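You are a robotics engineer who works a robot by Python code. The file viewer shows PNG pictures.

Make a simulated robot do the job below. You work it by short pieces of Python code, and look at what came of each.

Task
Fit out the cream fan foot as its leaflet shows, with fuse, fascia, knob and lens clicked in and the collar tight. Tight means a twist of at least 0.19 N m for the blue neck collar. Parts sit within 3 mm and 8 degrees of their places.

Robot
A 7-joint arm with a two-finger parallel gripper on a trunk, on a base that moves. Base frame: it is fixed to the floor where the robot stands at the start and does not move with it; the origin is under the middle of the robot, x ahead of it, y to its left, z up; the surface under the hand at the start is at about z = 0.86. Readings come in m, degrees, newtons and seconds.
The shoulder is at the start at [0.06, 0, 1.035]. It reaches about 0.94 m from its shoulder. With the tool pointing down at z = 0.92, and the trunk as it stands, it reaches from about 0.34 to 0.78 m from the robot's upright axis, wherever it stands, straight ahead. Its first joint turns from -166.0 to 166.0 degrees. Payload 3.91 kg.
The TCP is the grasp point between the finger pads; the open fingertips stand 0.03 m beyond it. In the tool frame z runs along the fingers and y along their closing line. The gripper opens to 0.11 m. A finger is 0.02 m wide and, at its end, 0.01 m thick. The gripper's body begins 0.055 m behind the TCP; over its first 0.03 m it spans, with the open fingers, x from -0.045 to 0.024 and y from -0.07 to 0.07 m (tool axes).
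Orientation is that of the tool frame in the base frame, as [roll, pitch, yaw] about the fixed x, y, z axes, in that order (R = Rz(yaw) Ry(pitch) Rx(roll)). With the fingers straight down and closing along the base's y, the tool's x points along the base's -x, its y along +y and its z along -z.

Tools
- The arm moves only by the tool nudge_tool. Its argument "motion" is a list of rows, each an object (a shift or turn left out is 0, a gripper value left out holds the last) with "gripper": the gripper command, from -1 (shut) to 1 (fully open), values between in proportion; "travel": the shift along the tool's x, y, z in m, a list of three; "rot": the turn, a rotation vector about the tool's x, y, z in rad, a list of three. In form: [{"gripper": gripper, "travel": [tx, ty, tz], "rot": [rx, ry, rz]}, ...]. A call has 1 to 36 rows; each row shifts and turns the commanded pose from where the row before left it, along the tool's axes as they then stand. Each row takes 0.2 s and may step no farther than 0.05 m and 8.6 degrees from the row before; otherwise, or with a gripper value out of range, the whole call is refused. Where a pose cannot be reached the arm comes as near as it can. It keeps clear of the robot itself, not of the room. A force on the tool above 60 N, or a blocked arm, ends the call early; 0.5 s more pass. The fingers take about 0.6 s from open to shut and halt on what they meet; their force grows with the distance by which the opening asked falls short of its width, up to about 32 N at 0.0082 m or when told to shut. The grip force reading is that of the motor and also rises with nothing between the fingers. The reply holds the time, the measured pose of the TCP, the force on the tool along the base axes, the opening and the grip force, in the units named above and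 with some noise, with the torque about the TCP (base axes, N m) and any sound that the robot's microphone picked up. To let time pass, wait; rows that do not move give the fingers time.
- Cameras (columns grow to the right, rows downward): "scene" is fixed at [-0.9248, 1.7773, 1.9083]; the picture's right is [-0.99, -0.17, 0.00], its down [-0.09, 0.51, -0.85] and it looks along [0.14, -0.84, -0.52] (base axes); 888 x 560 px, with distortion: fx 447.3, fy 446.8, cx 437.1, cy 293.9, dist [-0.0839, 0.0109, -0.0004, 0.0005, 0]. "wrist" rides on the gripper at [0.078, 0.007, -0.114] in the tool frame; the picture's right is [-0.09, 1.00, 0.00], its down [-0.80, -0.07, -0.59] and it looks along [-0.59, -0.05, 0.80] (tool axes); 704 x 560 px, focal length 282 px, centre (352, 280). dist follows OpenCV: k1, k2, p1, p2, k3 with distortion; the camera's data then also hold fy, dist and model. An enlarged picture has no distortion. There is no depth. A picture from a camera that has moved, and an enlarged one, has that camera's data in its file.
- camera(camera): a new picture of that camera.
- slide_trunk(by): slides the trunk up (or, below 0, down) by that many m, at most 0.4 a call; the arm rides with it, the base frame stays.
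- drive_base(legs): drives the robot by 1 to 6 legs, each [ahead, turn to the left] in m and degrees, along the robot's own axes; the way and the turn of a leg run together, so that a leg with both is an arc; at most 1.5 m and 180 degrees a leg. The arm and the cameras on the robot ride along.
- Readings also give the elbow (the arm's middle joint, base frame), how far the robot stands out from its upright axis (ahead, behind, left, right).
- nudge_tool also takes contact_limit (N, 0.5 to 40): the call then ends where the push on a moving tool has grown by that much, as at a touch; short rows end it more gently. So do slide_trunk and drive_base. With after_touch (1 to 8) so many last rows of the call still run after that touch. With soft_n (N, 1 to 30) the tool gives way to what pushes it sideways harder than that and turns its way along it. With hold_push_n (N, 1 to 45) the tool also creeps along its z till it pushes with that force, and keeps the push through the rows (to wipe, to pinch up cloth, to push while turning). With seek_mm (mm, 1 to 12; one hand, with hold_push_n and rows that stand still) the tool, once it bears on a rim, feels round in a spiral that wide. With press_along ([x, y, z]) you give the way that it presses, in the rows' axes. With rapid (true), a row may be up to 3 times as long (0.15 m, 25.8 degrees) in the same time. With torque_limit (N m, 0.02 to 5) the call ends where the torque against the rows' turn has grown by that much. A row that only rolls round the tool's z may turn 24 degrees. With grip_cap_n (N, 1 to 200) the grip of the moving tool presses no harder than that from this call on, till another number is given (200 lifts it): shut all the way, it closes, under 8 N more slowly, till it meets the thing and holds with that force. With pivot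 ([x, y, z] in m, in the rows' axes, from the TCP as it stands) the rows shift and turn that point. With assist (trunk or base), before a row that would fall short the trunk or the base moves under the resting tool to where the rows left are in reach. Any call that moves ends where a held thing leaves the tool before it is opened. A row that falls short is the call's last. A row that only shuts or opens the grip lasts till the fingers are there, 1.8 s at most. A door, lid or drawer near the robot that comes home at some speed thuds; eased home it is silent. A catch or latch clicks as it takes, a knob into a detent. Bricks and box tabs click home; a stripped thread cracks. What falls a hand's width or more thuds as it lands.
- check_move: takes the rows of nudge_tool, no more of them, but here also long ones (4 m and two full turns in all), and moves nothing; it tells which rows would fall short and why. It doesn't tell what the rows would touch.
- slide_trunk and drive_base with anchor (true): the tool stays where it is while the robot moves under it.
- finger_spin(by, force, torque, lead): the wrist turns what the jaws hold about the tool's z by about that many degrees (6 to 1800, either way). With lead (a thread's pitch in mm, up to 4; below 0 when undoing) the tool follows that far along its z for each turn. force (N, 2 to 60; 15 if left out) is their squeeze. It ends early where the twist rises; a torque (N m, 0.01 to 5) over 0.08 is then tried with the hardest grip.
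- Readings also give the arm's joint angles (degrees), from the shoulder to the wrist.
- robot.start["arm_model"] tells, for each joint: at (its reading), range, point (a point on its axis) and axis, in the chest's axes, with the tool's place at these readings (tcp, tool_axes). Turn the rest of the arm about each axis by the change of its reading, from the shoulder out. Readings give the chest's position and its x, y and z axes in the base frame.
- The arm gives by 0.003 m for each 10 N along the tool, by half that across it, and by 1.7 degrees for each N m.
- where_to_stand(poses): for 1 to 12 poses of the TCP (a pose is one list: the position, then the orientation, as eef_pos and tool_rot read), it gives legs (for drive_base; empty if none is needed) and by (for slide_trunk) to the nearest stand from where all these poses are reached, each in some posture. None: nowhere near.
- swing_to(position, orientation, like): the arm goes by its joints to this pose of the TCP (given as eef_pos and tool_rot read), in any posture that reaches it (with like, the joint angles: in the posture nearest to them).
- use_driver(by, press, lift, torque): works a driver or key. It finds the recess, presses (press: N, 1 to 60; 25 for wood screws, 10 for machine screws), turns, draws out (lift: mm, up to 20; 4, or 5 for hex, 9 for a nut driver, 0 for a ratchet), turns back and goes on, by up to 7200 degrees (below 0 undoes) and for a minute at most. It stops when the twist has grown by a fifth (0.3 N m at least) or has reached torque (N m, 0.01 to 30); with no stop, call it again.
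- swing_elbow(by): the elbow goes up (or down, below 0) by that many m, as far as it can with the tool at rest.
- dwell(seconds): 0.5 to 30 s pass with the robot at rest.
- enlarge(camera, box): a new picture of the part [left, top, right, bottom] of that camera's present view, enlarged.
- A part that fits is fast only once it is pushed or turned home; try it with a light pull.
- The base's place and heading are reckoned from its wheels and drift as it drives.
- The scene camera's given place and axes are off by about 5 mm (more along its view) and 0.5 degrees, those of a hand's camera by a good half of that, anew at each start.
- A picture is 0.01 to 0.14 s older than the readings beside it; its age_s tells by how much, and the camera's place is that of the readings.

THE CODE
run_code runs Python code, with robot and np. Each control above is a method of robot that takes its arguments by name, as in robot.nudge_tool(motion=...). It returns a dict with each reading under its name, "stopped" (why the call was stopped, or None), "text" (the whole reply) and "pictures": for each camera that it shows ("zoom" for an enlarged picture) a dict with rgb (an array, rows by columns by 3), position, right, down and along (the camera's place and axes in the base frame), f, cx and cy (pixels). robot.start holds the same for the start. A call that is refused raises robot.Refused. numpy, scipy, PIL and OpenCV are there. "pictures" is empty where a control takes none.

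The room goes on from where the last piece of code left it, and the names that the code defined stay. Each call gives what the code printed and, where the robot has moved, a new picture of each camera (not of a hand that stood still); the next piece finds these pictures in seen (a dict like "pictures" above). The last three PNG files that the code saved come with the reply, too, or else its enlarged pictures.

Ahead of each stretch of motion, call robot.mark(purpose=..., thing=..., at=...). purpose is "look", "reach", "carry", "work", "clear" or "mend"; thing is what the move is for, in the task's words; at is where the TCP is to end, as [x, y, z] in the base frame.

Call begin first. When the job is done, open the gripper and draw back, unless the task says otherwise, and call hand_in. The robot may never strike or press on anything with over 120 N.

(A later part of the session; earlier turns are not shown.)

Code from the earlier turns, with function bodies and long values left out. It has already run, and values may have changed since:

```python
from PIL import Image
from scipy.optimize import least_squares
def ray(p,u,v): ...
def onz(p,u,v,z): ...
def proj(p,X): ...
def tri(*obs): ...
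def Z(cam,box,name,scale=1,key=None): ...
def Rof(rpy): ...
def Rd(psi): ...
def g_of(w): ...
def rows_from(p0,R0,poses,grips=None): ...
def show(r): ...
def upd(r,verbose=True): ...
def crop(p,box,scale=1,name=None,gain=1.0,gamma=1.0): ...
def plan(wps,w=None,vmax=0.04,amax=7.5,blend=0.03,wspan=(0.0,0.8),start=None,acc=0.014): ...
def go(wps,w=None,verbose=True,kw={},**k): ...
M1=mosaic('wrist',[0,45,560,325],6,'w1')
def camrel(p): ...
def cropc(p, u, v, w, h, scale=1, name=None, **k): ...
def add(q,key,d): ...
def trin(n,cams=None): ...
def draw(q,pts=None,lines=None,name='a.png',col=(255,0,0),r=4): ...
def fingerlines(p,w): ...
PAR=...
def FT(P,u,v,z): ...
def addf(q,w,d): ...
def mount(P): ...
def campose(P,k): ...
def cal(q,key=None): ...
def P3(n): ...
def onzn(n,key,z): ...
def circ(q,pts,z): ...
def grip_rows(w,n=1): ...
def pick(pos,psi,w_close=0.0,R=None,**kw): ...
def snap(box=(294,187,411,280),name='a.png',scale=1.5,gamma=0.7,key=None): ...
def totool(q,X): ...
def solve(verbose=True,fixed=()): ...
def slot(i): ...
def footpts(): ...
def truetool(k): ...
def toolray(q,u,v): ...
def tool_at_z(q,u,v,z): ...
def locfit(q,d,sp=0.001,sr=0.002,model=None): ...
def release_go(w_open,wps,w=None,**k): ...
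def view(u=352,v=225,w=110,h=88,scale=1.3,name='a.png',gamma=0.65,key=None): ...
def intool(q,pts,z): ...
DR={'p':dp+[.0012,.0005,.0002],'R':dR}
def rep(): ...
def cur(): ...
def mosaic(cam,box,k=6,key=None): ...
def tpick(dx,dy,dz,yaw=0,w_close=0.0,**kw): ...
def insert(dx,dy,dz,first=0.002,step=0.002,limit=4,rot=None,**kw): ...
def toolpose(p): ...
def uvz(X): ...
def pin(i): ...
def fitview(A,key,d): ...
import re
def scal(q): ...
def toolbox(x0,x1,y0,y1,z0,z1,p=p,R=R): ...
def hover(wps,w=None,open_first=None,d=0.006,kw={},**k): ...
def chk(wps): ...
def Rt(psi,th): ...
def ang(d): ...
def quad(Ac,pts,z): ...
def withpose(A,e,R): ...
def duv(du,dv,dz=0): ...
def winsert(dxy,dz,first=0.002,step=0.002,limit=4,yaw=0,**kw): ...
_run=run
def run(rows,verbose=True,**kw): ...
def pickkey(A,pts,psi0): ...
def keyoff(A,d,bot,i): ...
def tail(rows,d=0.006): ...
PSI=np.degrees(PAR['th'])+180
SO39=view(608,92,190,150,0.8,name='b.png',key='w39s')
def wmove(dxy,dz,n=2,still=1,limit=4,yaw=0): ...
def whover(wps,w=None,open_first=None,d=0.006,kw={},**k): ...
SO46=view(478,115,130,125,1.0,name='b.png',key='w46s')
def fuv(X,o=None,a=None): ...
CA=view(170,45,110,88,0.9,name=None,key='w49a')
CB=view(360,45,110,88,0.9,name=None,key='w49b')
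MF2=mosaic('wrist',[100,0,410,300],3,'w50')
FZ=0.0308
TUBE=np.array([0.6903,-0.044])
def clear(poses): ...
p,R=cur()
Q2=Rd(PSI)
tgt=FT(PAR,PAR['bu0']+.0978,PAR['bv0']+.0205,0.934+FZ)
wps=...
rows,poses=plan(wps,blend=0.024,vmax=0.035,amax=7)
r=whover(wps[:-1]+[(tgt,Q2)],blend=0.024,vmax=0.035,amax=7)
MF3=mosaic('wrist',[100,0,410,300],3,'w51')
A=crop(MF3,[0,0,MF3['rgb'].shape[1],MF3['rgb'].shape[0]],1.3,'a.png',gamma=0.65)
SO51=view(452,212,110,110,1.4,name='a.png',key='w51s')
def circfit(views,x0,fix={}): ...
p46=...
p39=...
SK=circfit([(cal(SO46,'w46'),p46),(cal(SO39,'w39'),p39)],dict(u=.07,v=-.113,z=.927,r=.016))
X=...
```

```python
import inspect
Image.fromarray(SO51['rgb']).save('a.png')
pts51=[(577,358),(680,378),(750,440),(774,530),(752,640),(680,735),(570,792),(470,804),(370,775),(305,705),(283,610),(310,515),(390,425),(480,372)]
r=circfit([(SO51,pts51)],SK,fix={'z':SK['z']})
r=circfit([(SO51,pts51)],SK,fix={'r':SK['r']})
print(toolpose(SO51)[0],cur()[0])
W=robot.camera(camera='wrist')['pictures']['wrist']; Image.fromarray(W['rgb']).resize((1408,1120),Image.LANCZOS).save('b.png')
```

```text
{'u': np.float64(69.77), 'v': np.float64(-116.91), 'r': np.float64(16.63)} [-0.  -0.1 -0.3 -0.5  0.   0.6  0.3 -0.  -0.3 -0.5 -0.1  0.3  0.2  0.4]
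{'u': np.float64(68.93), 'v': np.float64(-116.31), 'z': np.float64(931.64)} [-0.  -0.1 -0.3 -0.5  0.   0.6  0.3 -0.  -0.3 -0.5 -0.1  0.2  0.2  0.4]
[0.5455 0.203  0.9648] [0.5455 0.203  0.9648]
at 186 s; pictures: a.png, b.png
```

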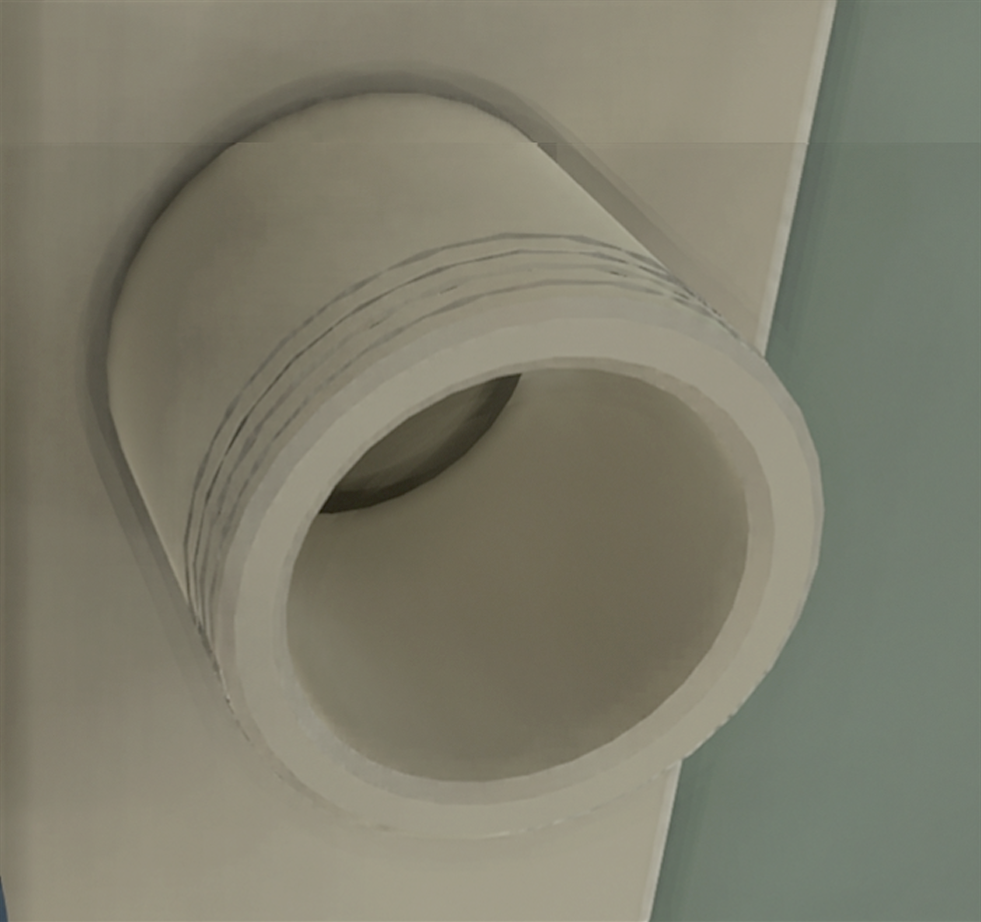

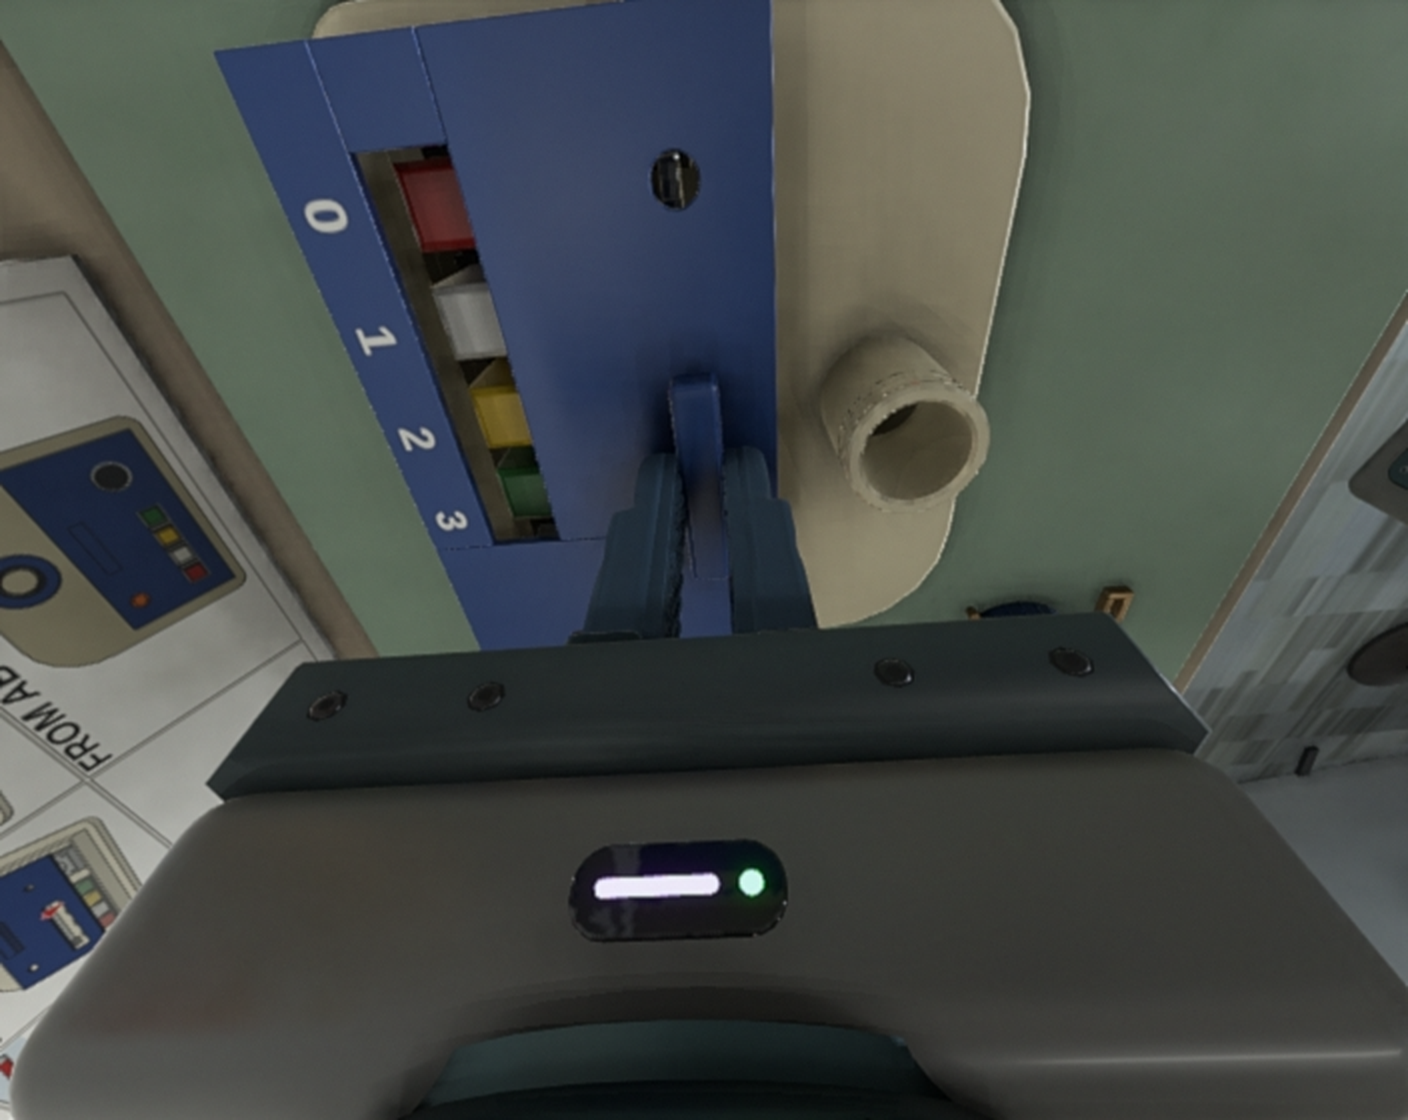

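```python
A=view(240,130,120,130,1.3,'a.png',key='w51k')
print({k:round(float(v)*1000,2) for k,v in PAR.items() if not re.match(r'^(w|s)\d',k) and not k[-1] in 'XYZ'})
print(toolpose(A)[0], uvz(cur()[0]))
L=[]
for i in range(4):
    L.append([FT(PAR,i*0.0259+a*0.009,b*0.009,0.9215) for a,b in [(-1,-1),(1,-1),(1,1),(-1,1),(-1,-1)]])
draw(A,lines=L,name='b.png',col=(0,255,255));
```

```text
{'dx': -0.84, 'dy': -0.25, 'dz': 3.21, 'rx': -0.23, 'ry': 0.6, 'rz': -0.76, 'xa': 9.69, 'fb': 0.97, 'zt': 29.71, 'x0': 618.29, 'y0': 150.94, 'th': 1848.77, 'pitch': 25.87, 'zp': 891.72, 'ku': 12.12, 'kv': 12.14, 'zk': 893.17, 'su': 9.13, 'sv': 5.23, 'sv0': -25.84, 'zs': 890.07, 'bu0': -27.79, 'bu1': 166.99, 'bv0': -76.27, 'bv1': 28.56, 'zb': 908.19, 'zf': 882.54, 'tu0': 105.23, 'tv1': 16.06, 'ztf': 890.24, 'fu1': 148.41, 'fv0': -60.08, 'fv1': -47.21, 'zfu': 895.29, 'sx': -0.51, 'sy': -0.26, 'sz': -1.96, 'srx': 0.57, 'sry': -1.33, 'srz': -1.17, 'tu1': 153.18, 'tv0': -32.04, 'fu0': 110.13}
[0.5455 0.203  0.9648] [ 70.  -55.8 964.8]
at 186 s; pictures: a.png, b.png
```

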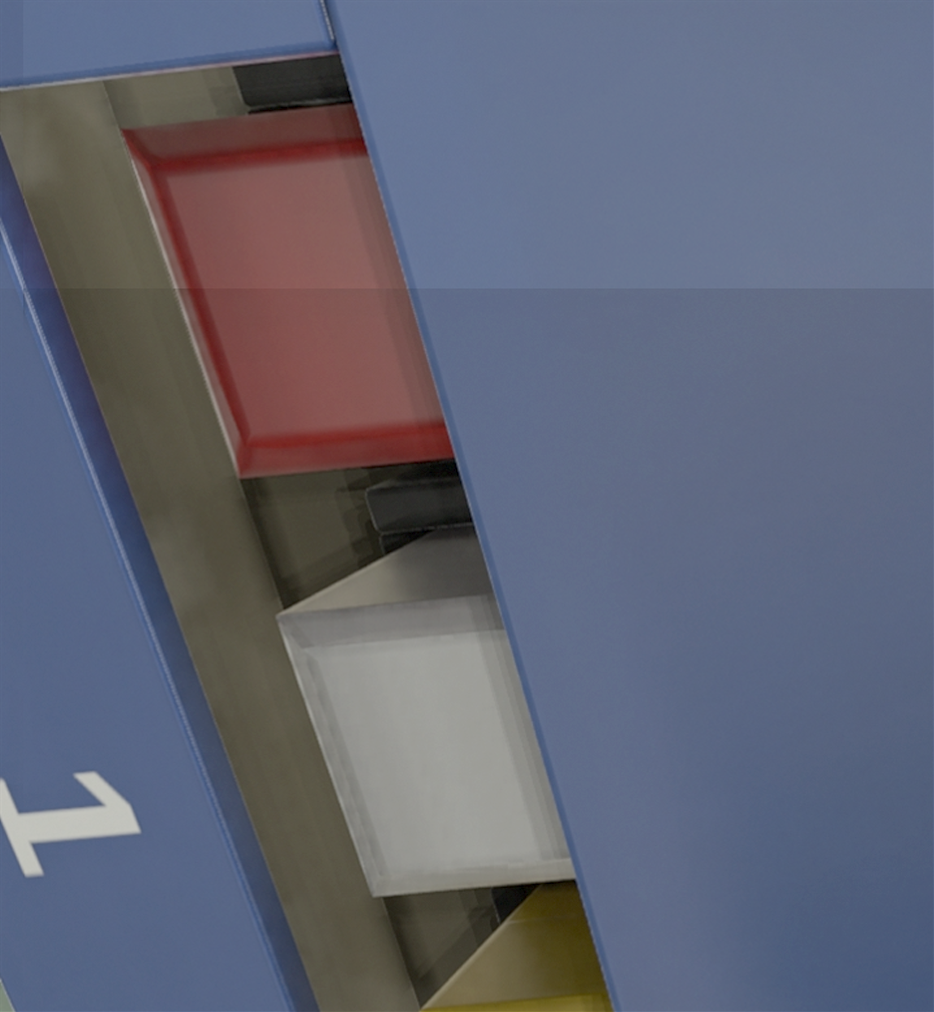

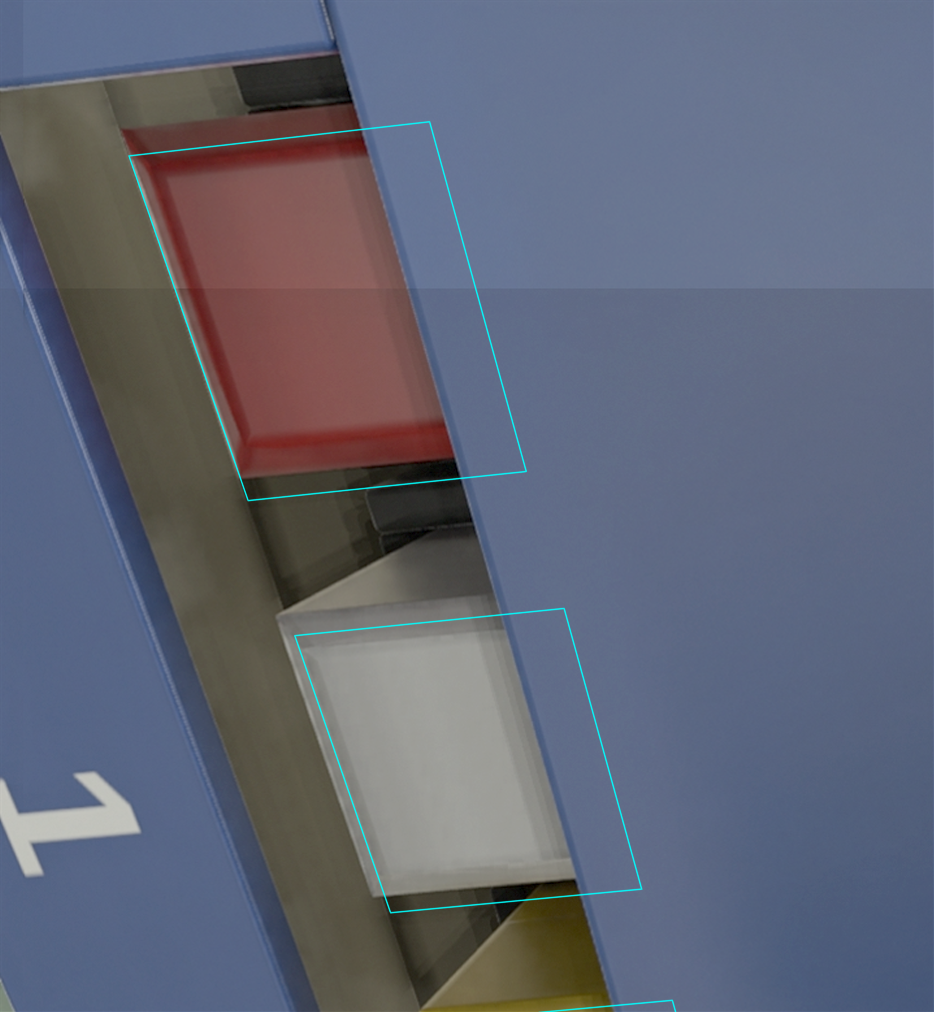

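```python
B=view(255,225,80,110,1.5,'a.png',key='w51k2')
draw(B,lines=L,name='b.png',col=(0,255,255));
S=scal(Z('scene',[158,258,204,294],'c.png',1.3))
```

```text
at 186 s; pictures: a.png, b.png, c.png
```

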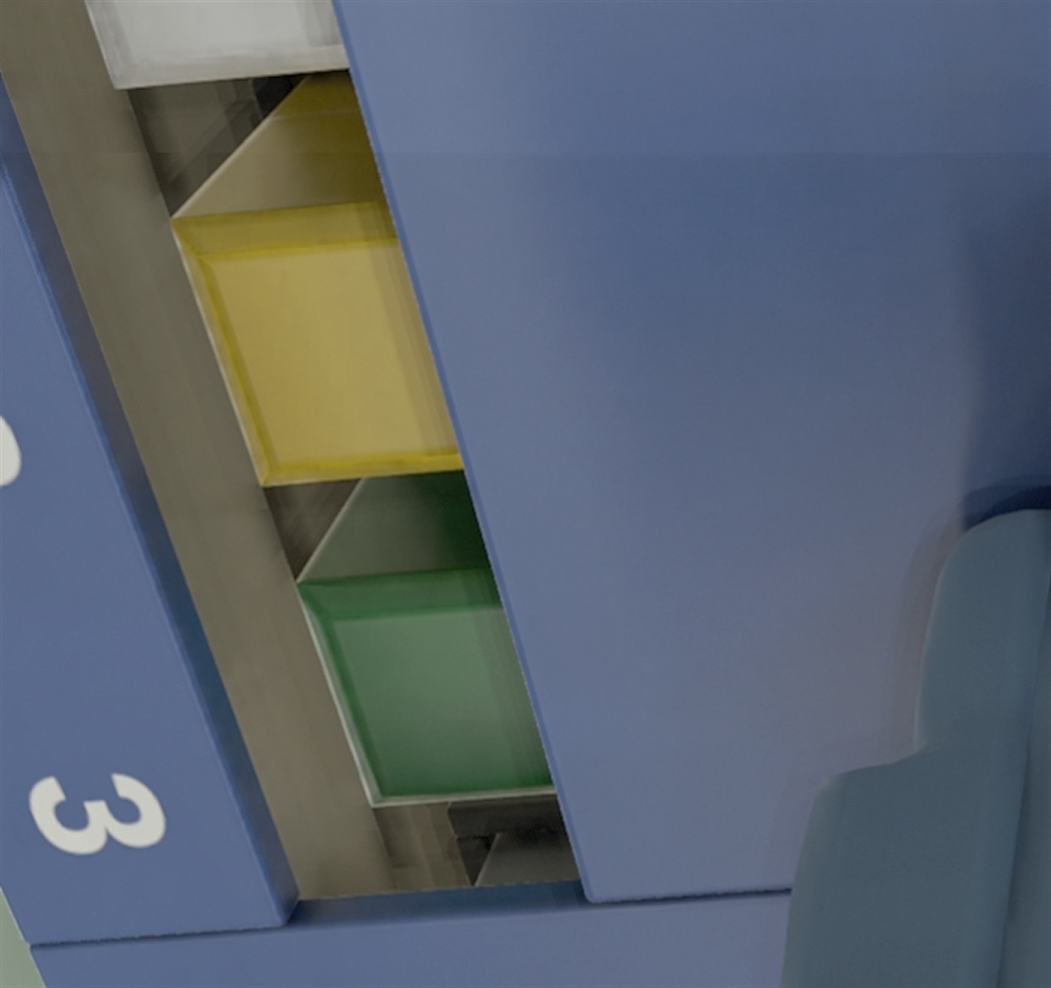

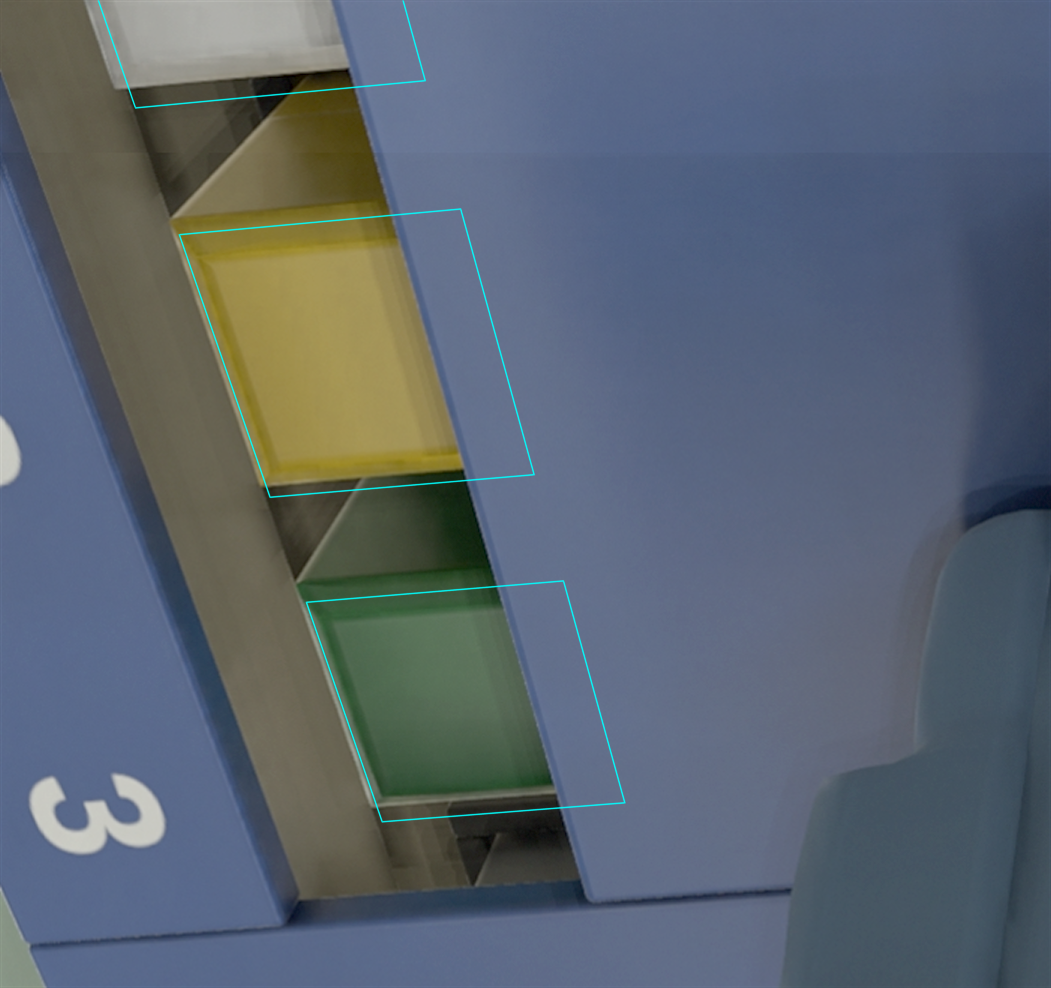

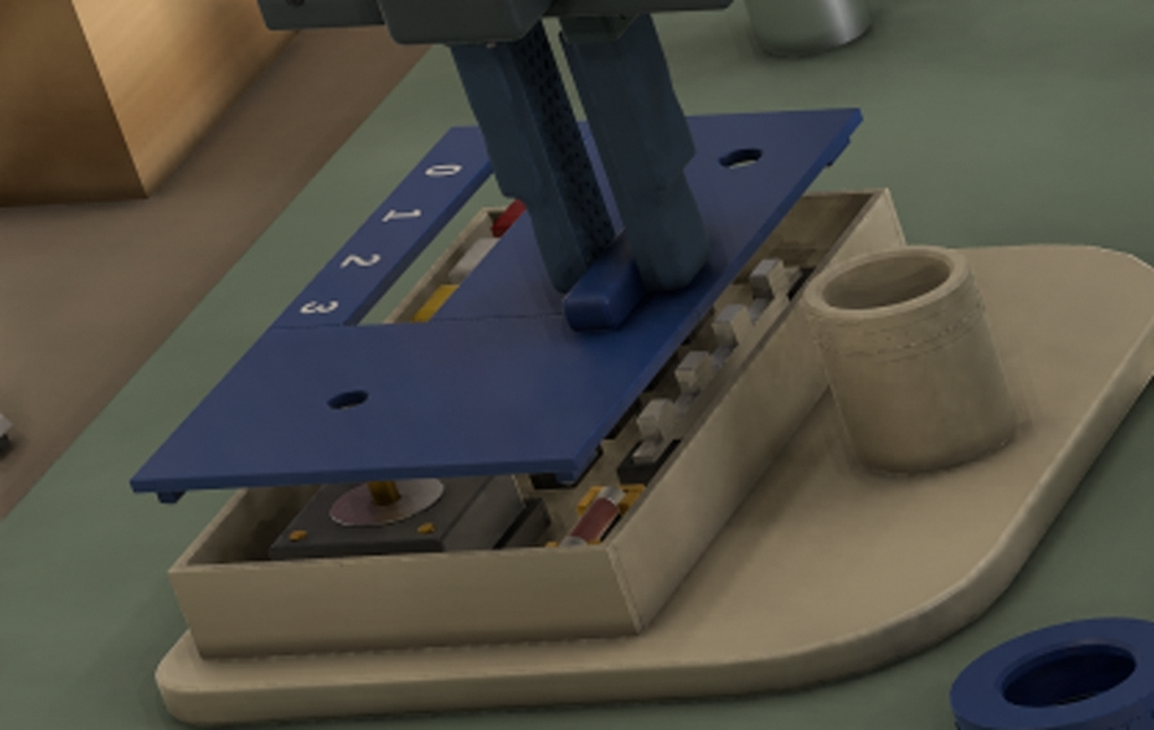

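```python
p,R=cur()
robot.mark(purpose='carry',thing='fascia',at=[float(p[0]),float(p[1]),0.9425])
r=winsert(duv(0,0.0002)[:2],0.0235,first=0.004,step=0.003,limit=4)
print(r['text'][:600])
S=scal(Z('scene',[158,258,204,294],'c.png',1.3))
A=view(250,160,140,230,0.75,'a.png',key='w52')
```

```text
clock: 188.1 | eef_pos: [0.545, 0.2039, 0.9426] | tool_rot: [180.0, 0.0, -74.3] | ft_force: [1.0, 3.0, -9.4] | torque: [0.09, 0.15, 0.0] | gripper_width: 0.0115 | finger_force: 31.3 | joint angles: [-4.8, 33.3, 24.5, 97.8, -16.7, 52.6, -69.7] | joints allow a turn about the tool's z of: [300.0, -130.0] | heard: snap | stopped in row 8: the force on the tool changed by as much as was asked; the commanded pose now lies on the row's line, as far along as the tool got
  DR z from reading
  est-DR mm [-0.4  1.   0. ] deg [-0.02  0.07 -0.37] DR [0.5456 0.203  0.9437]
  down mm 21.1
clock: 188.1
eef_pos: [0.545, 0.2039, 0.9426]
tool_rot: [180.0, 0.0, -74.3]
ft_force: [1.0, 3.0, -9.4]
torque: [0.09, 0.15, 0.0]
gripper_width: 0.0115
finger_force: 31.3
joint angles: [-4.8, 33.3, 24.5, 97.8, -16.7, 52.6, -69.7]
elbow: [0.2954, 0.0356, 1.3305]
joints allow a turn about the tool's z of: [300.0, -130.0]
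trunk travel left (down, up): [-0.479, 0.131]
robot x, y, heading: [0.0013, 0.0008, -0.2]
stands out: [0.605, 0.25, 0.26, 0.258]
chest position: [0.0009, -0.0002, 1.0327]
chest axes: [[1.0, 0.0004, -0.0006], [-0.0004, 1.0, -0.0006], [0.0006, 0.0006, 1.0]]
heard: snap
stopped in r
at 188 s; pictures: scene, wrist, c.png, a.png
```

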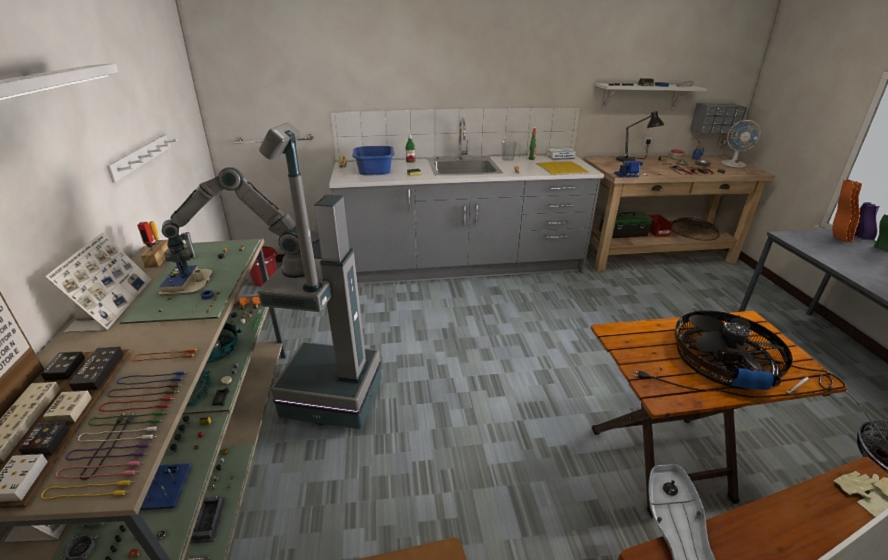

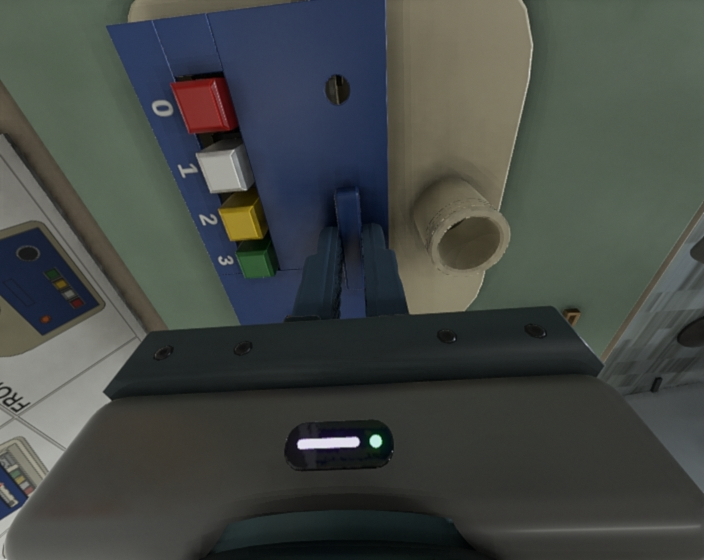

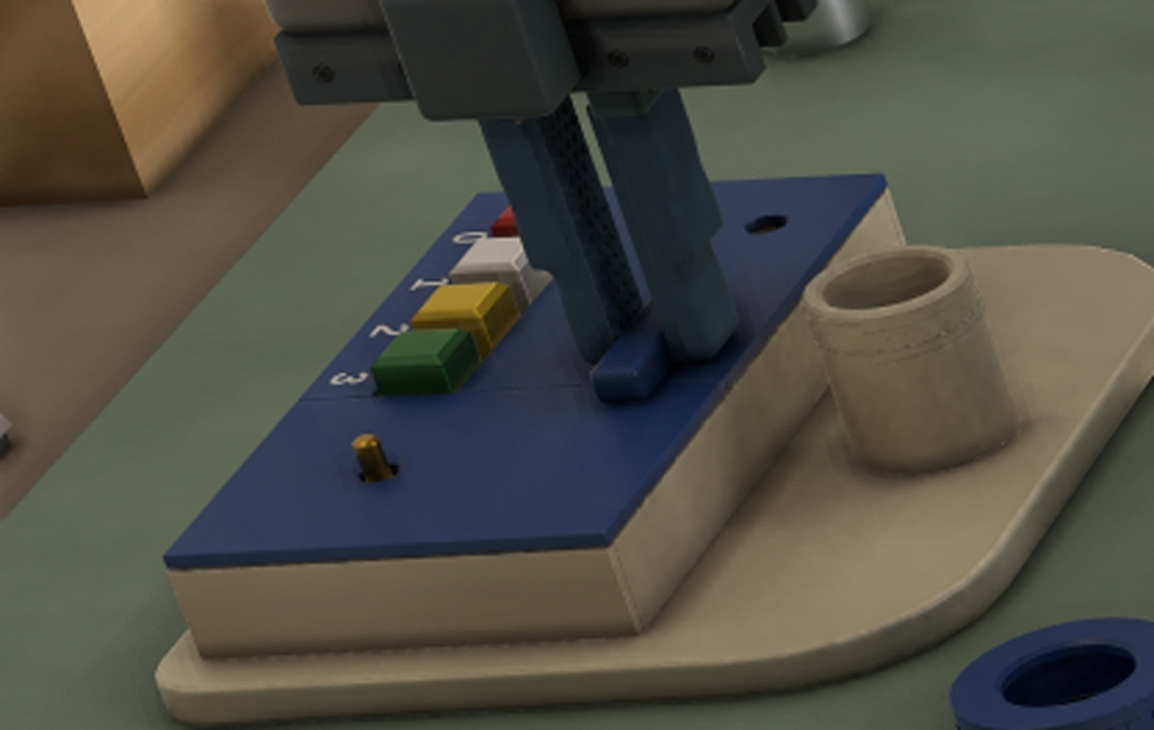

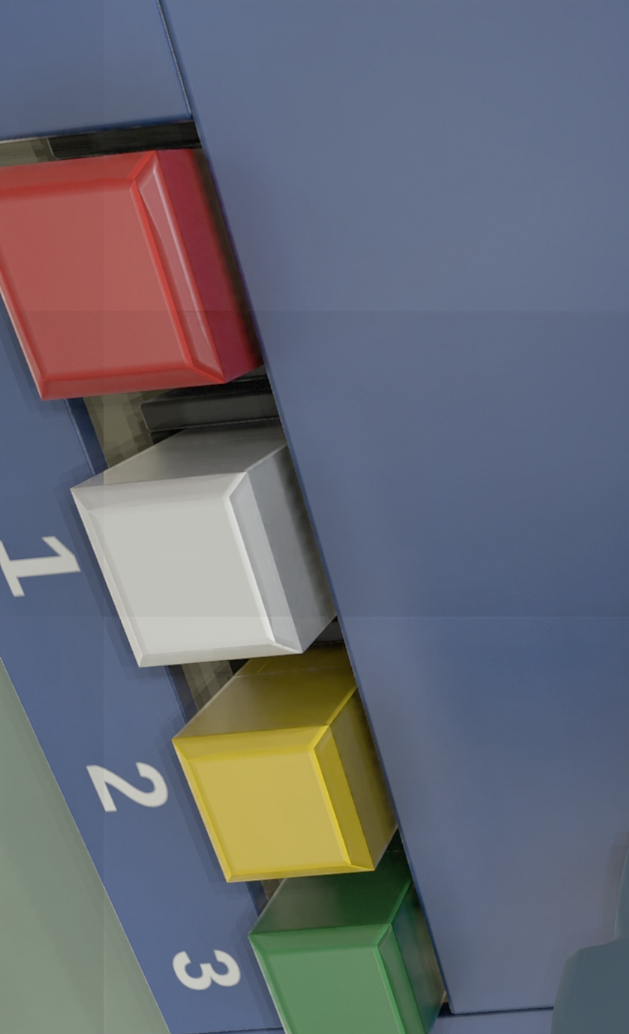

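```python
p,R=cur()
robot.mark(purpose='work',thing='fascia',at=[float(p[0]),float(p[1]),0.941])
r=run([{'travel':[0,0,0.002]},{'travel':[0,0,0.002]},{},{},{}])
S=scal(Z('scene',[158,258,204,294],'c.png',1.3))
```

```text
clock: 189.2 | eef_pos: [0.545, 0.2042, 0.9422] | tool_rot: [-179.9, 0.0, -74.3] | ft_force: [-2.9, 1.8, -1.7] | mean force: [-1.1, 1.82, -3.3] | torque: [0.09, 0.07, -0.01] | gripper_width: 0.0115 | finger_force: 32.3 | joint angles: [-4.9, 33.4, 24.5, 97.7, -16.8, 52.5, -69.6] | joints allow a turn about the tool's z of: [300.0, -140.0]
  est-DR mm [-0.4  1.3  3.6] deg [-0.01  0.04 -0.38] DR [0.5456 0.203  0.9397]
at 189 s; pictures: scene, wrist, c.png
```

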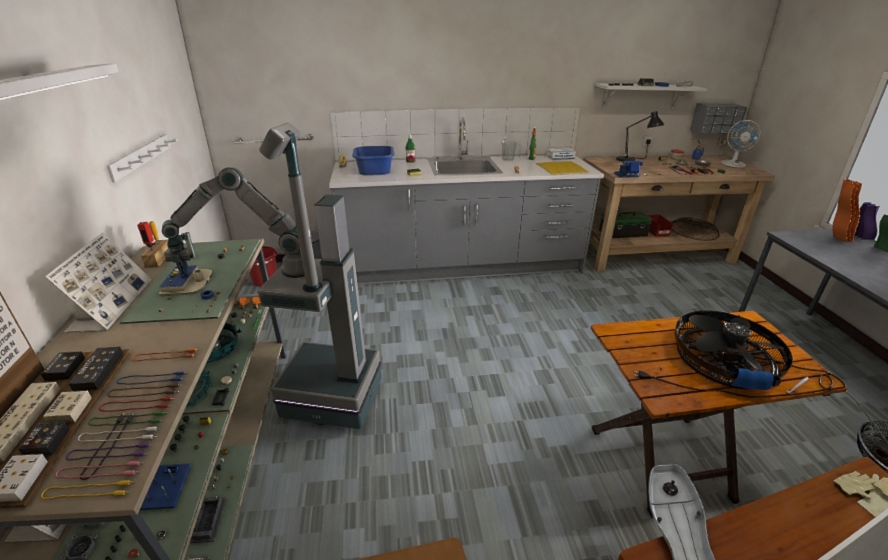

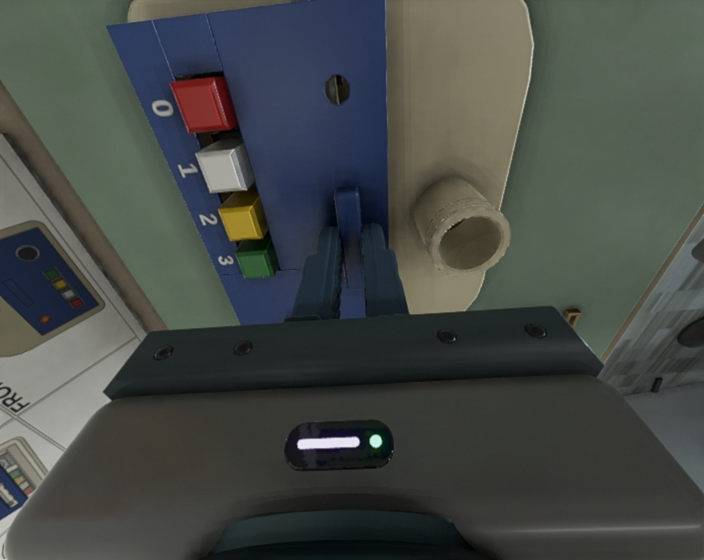

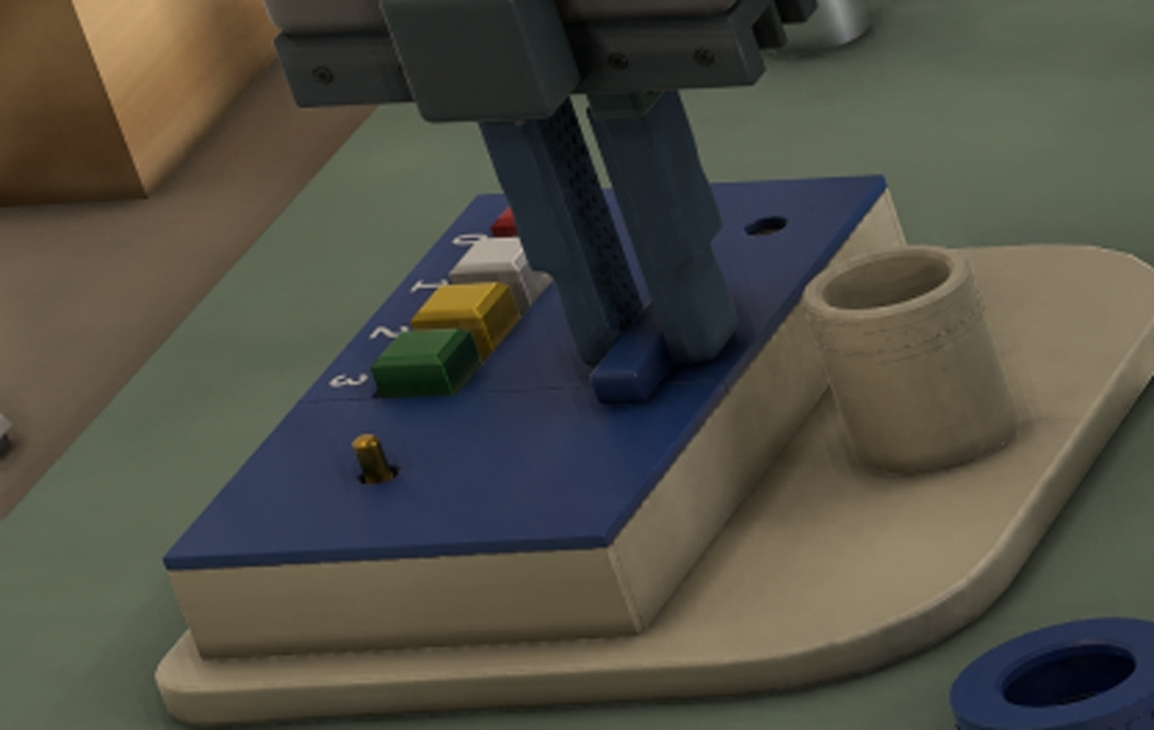

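```python
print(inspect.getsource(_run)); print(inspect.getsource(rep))
S=scal(robot.camera(camera='scene')['pictures']['scene'])
uv=proj(S,np.array([[0.5549,-0.1354,0.885],[0.5355,-0.0688,0.885]])); print(uv)
c=uv.mean(0)
S1=scal(Z('scene',[c[0]-14,c[1]-11,c[0]+14,c[1]+11],'a.png',1.3))
A=view(40,285,90,130,1.2,'b.png',key='w52l')
```

```text
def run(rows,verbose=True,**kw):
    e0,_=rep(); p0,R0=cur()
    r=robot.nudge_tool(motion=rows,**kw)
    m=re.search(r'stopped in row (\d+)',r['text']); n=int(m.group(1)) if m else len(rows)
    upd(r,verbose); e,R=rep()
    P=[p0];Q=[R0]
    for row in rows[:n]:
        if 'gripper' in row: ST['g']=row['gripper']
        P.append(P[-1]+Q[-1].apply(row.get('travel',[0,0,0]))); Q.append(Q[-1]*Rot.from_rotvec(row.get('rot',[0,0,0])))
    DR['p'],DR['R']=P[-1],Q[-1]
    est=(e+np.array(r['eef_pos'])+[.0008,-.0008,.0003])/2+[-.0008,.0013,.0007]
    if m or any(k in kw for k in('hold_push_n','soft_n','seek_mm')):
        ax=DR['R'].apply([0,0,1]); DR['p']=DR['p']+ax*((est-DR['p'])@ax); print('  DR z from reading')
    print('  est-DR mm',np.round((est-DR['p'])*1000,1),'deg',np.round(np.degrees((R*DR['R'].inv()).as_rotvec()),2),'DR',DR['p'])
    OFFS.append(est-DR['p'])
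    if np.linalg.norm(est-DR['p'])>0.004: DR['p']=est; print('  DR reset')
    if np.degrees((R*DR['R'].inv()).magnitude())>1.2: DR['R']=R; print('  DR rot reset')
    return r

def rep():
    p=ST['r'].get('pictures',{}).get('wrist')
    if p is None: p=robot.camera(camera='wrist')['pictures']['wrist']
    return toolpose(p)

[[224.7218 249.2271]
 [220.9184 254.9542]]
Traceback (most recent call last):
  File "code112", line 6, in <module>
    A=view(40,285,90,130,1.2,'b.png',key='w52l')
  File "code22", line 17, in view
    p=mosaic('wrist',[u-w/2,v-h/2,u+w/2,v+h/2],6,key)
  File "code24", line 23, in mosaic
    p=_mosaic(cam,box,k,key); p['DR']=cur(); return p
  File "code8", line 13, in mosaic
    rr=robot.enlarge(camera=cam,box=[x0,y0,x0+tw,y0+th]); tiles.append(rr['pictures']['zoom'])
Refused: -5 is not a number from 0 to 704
at 189 s; pictures: a.png
```

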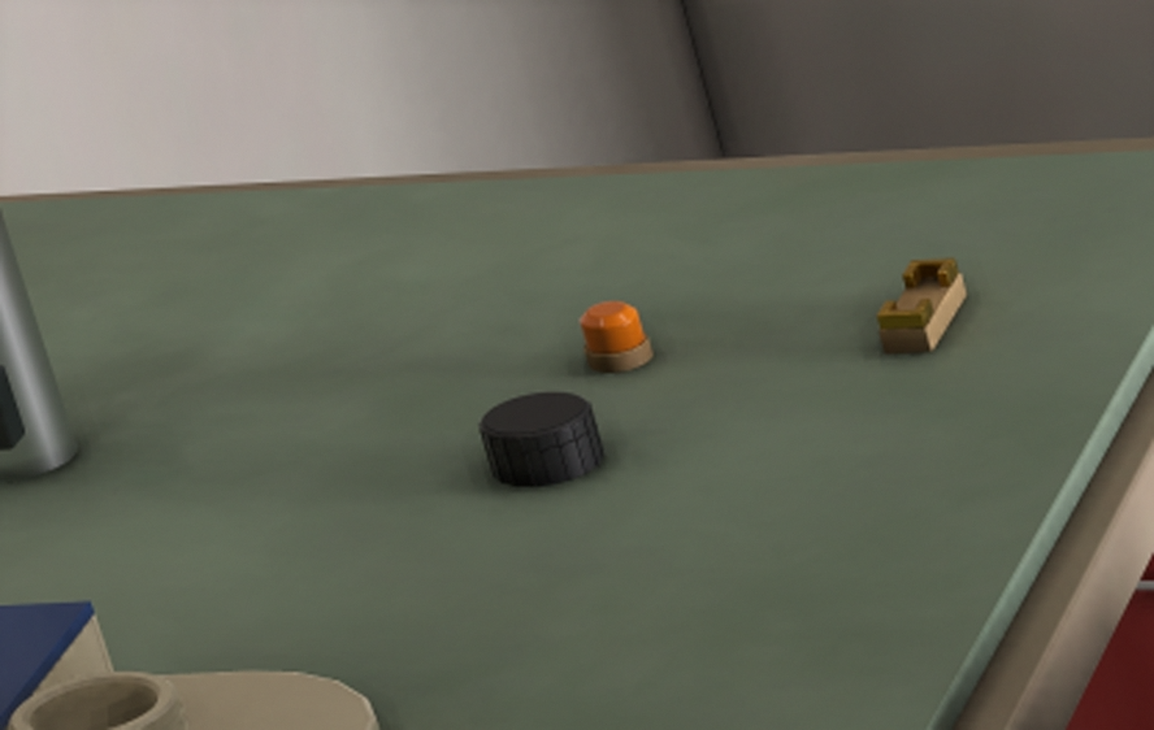

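```python
DR['p'][2]=0.9436
p,R=cur()
KN=np.array([0.5355,-0.0688,0.8877])
robot.mark(purpose='reach',thing='knob',at=[0.5355,-0.0688,0.928])
r=whover([(p+[0,0,0.03],R),(np.array([0.5385,0.03,0.975]),R),(KN+[0,-0.0008,0.040],R)],w=0.046,open_first=0.024,wspan=(0.25,0.8))
A=view(352,235,130,130,1.2,'a.png',key='w53')
```

```text
clock: 192.8 | eef_pos: [0.5343, -0.0693, 0.9274] | tool_rot: [-179.9, 0.2, -74.2] | ft_force: [0.7, 0.4, 0.3] | torque: [-0.02, -0.02, 0.0] | gripper_width: 0.0463 | finger_force: 0.0 | joint angles: [25.4, 28.7, 21.4, 108.1, -13.8, 45.8, -102.5] | joints allow a turn about the tool's z of: [340.0, -110.0]
  est-DR mm [-1.   0.9  0.6] deg [ 0.3   0.06 -0.07] DR [ 0.5355 -0.0696  0.9277]
at 193 s; pictures: scene, wrist, a.png
```

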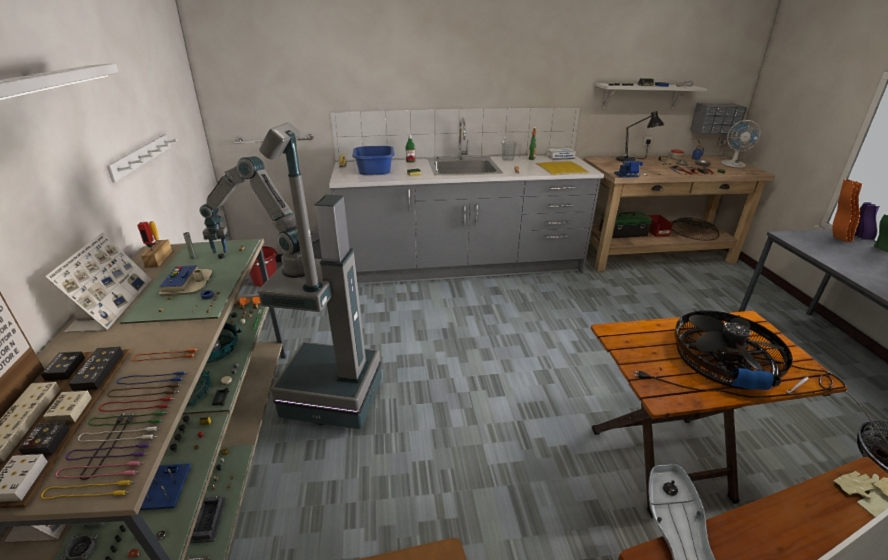

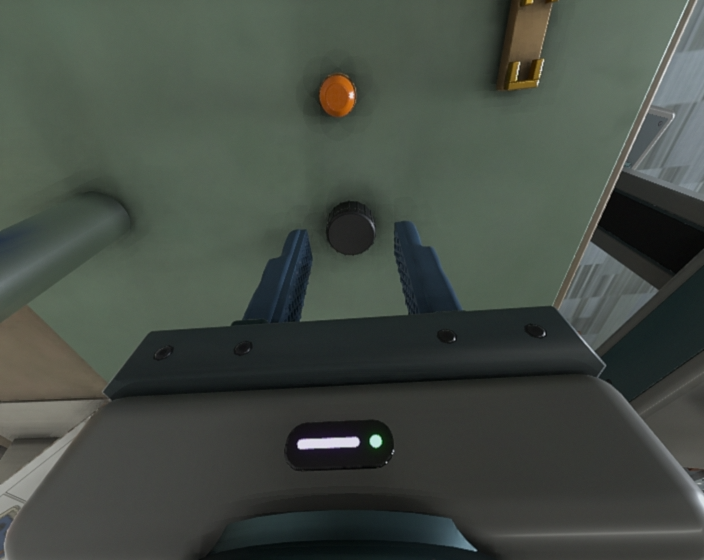

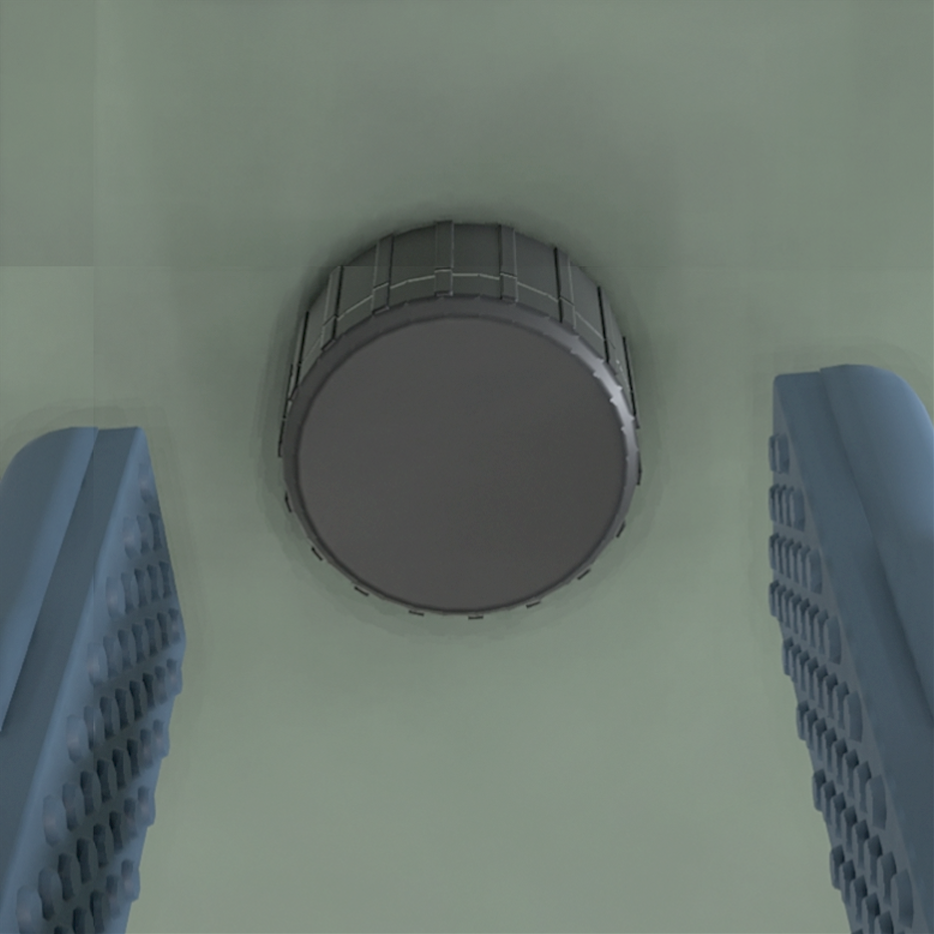

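```python
def tcirc(q,pts,z):
    X=np.array([tool_at_z(q,u,v,z)[:2] for u,v in pts]); s=np.linalg.lstsq(np.c_[2*X,np.ones(len(X))],(X**2).sum(1),rcond=None)[0]
    r=np.sqrt(s[2]+s[0]**2+s[1]**2); return np.round(s[:2]*1000,2),round(r*1000,2),np.round((np.linalg.norm(X-s[:2],axis=1)-r)*1000,2)
K53=A
top=[(462,317),(540,333),(598,380),(624,455),(605,535),(545,592),(470,610),(390,592),(328,543),(299,465),(318,392),(380,337)]
for z in (0.039,0.040,0.041): print(z,tcirc(A,top,z))
bot=[(308,310),(350,258),(410,229),(475,223),(535,237),(585,270),(620,325)]
for z in (0.055,0.0565,0.058): print(z,tcirc(A,bot,z))
print(circ(A,top,0.8877))
L53=view(338,97,70,70,2.2,'a.png',key='w53l')
T53=view(90,225,130,110,1.3,'b.png',key='w53t')
```

```text
0.039 (array([-0.69, -0.44]), np.float64(13.38), array([-0.07,  0.04,  0.03, -0.15, -0.  ,  0.19,  0.06, -0.18, -0.11,  0.08,  0.14, -0.04]))
0.04 (array([-1.21, -0.49]), np.float64(13.47), array([-0.07,  0.04,  0.03, -0.15, -0.  ,  0.2 ,  0.06, -0.18, -0.11,  0.08,  0.14, -0.04]))
0.041 (array([-1.72, -0.54]), np.float64(13.56), array([-0.07,  0.04,  0.03, -0.15, -0.  ,  0.2 ,  0.06, -0.18, -0.11,  0.08,  0.14, -0.04]))
0.055 (array([-0.76, -0.66]), np.float64(15.03), array([-0.02,  0.08, -0.04, -0.08,  0.02,  0.09, -0.05]))
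0.0565 (array([-1.46, -0.73]), np.float64(15.17), array([-0.02,  0.08, -0.04, -0.09,  0.02,  0.09, -0.05]))
0.058 (array([-2.17, -0.79]), np.float64(15.3), array([-0.02,  0.08, -0.04, -0.09,  0.02,  0.09, -0.05]))
(array([ 0.5354, -0.0677]), np.float64(0.013757070011412608), array([-0.06,  0.06,  0.03, -0.17, -0.02,  0.21,  0.08, -0.17, -0.12,  0.06,  0.14, -0.03]))
at 193 s; pictures: a.png, b.png
```

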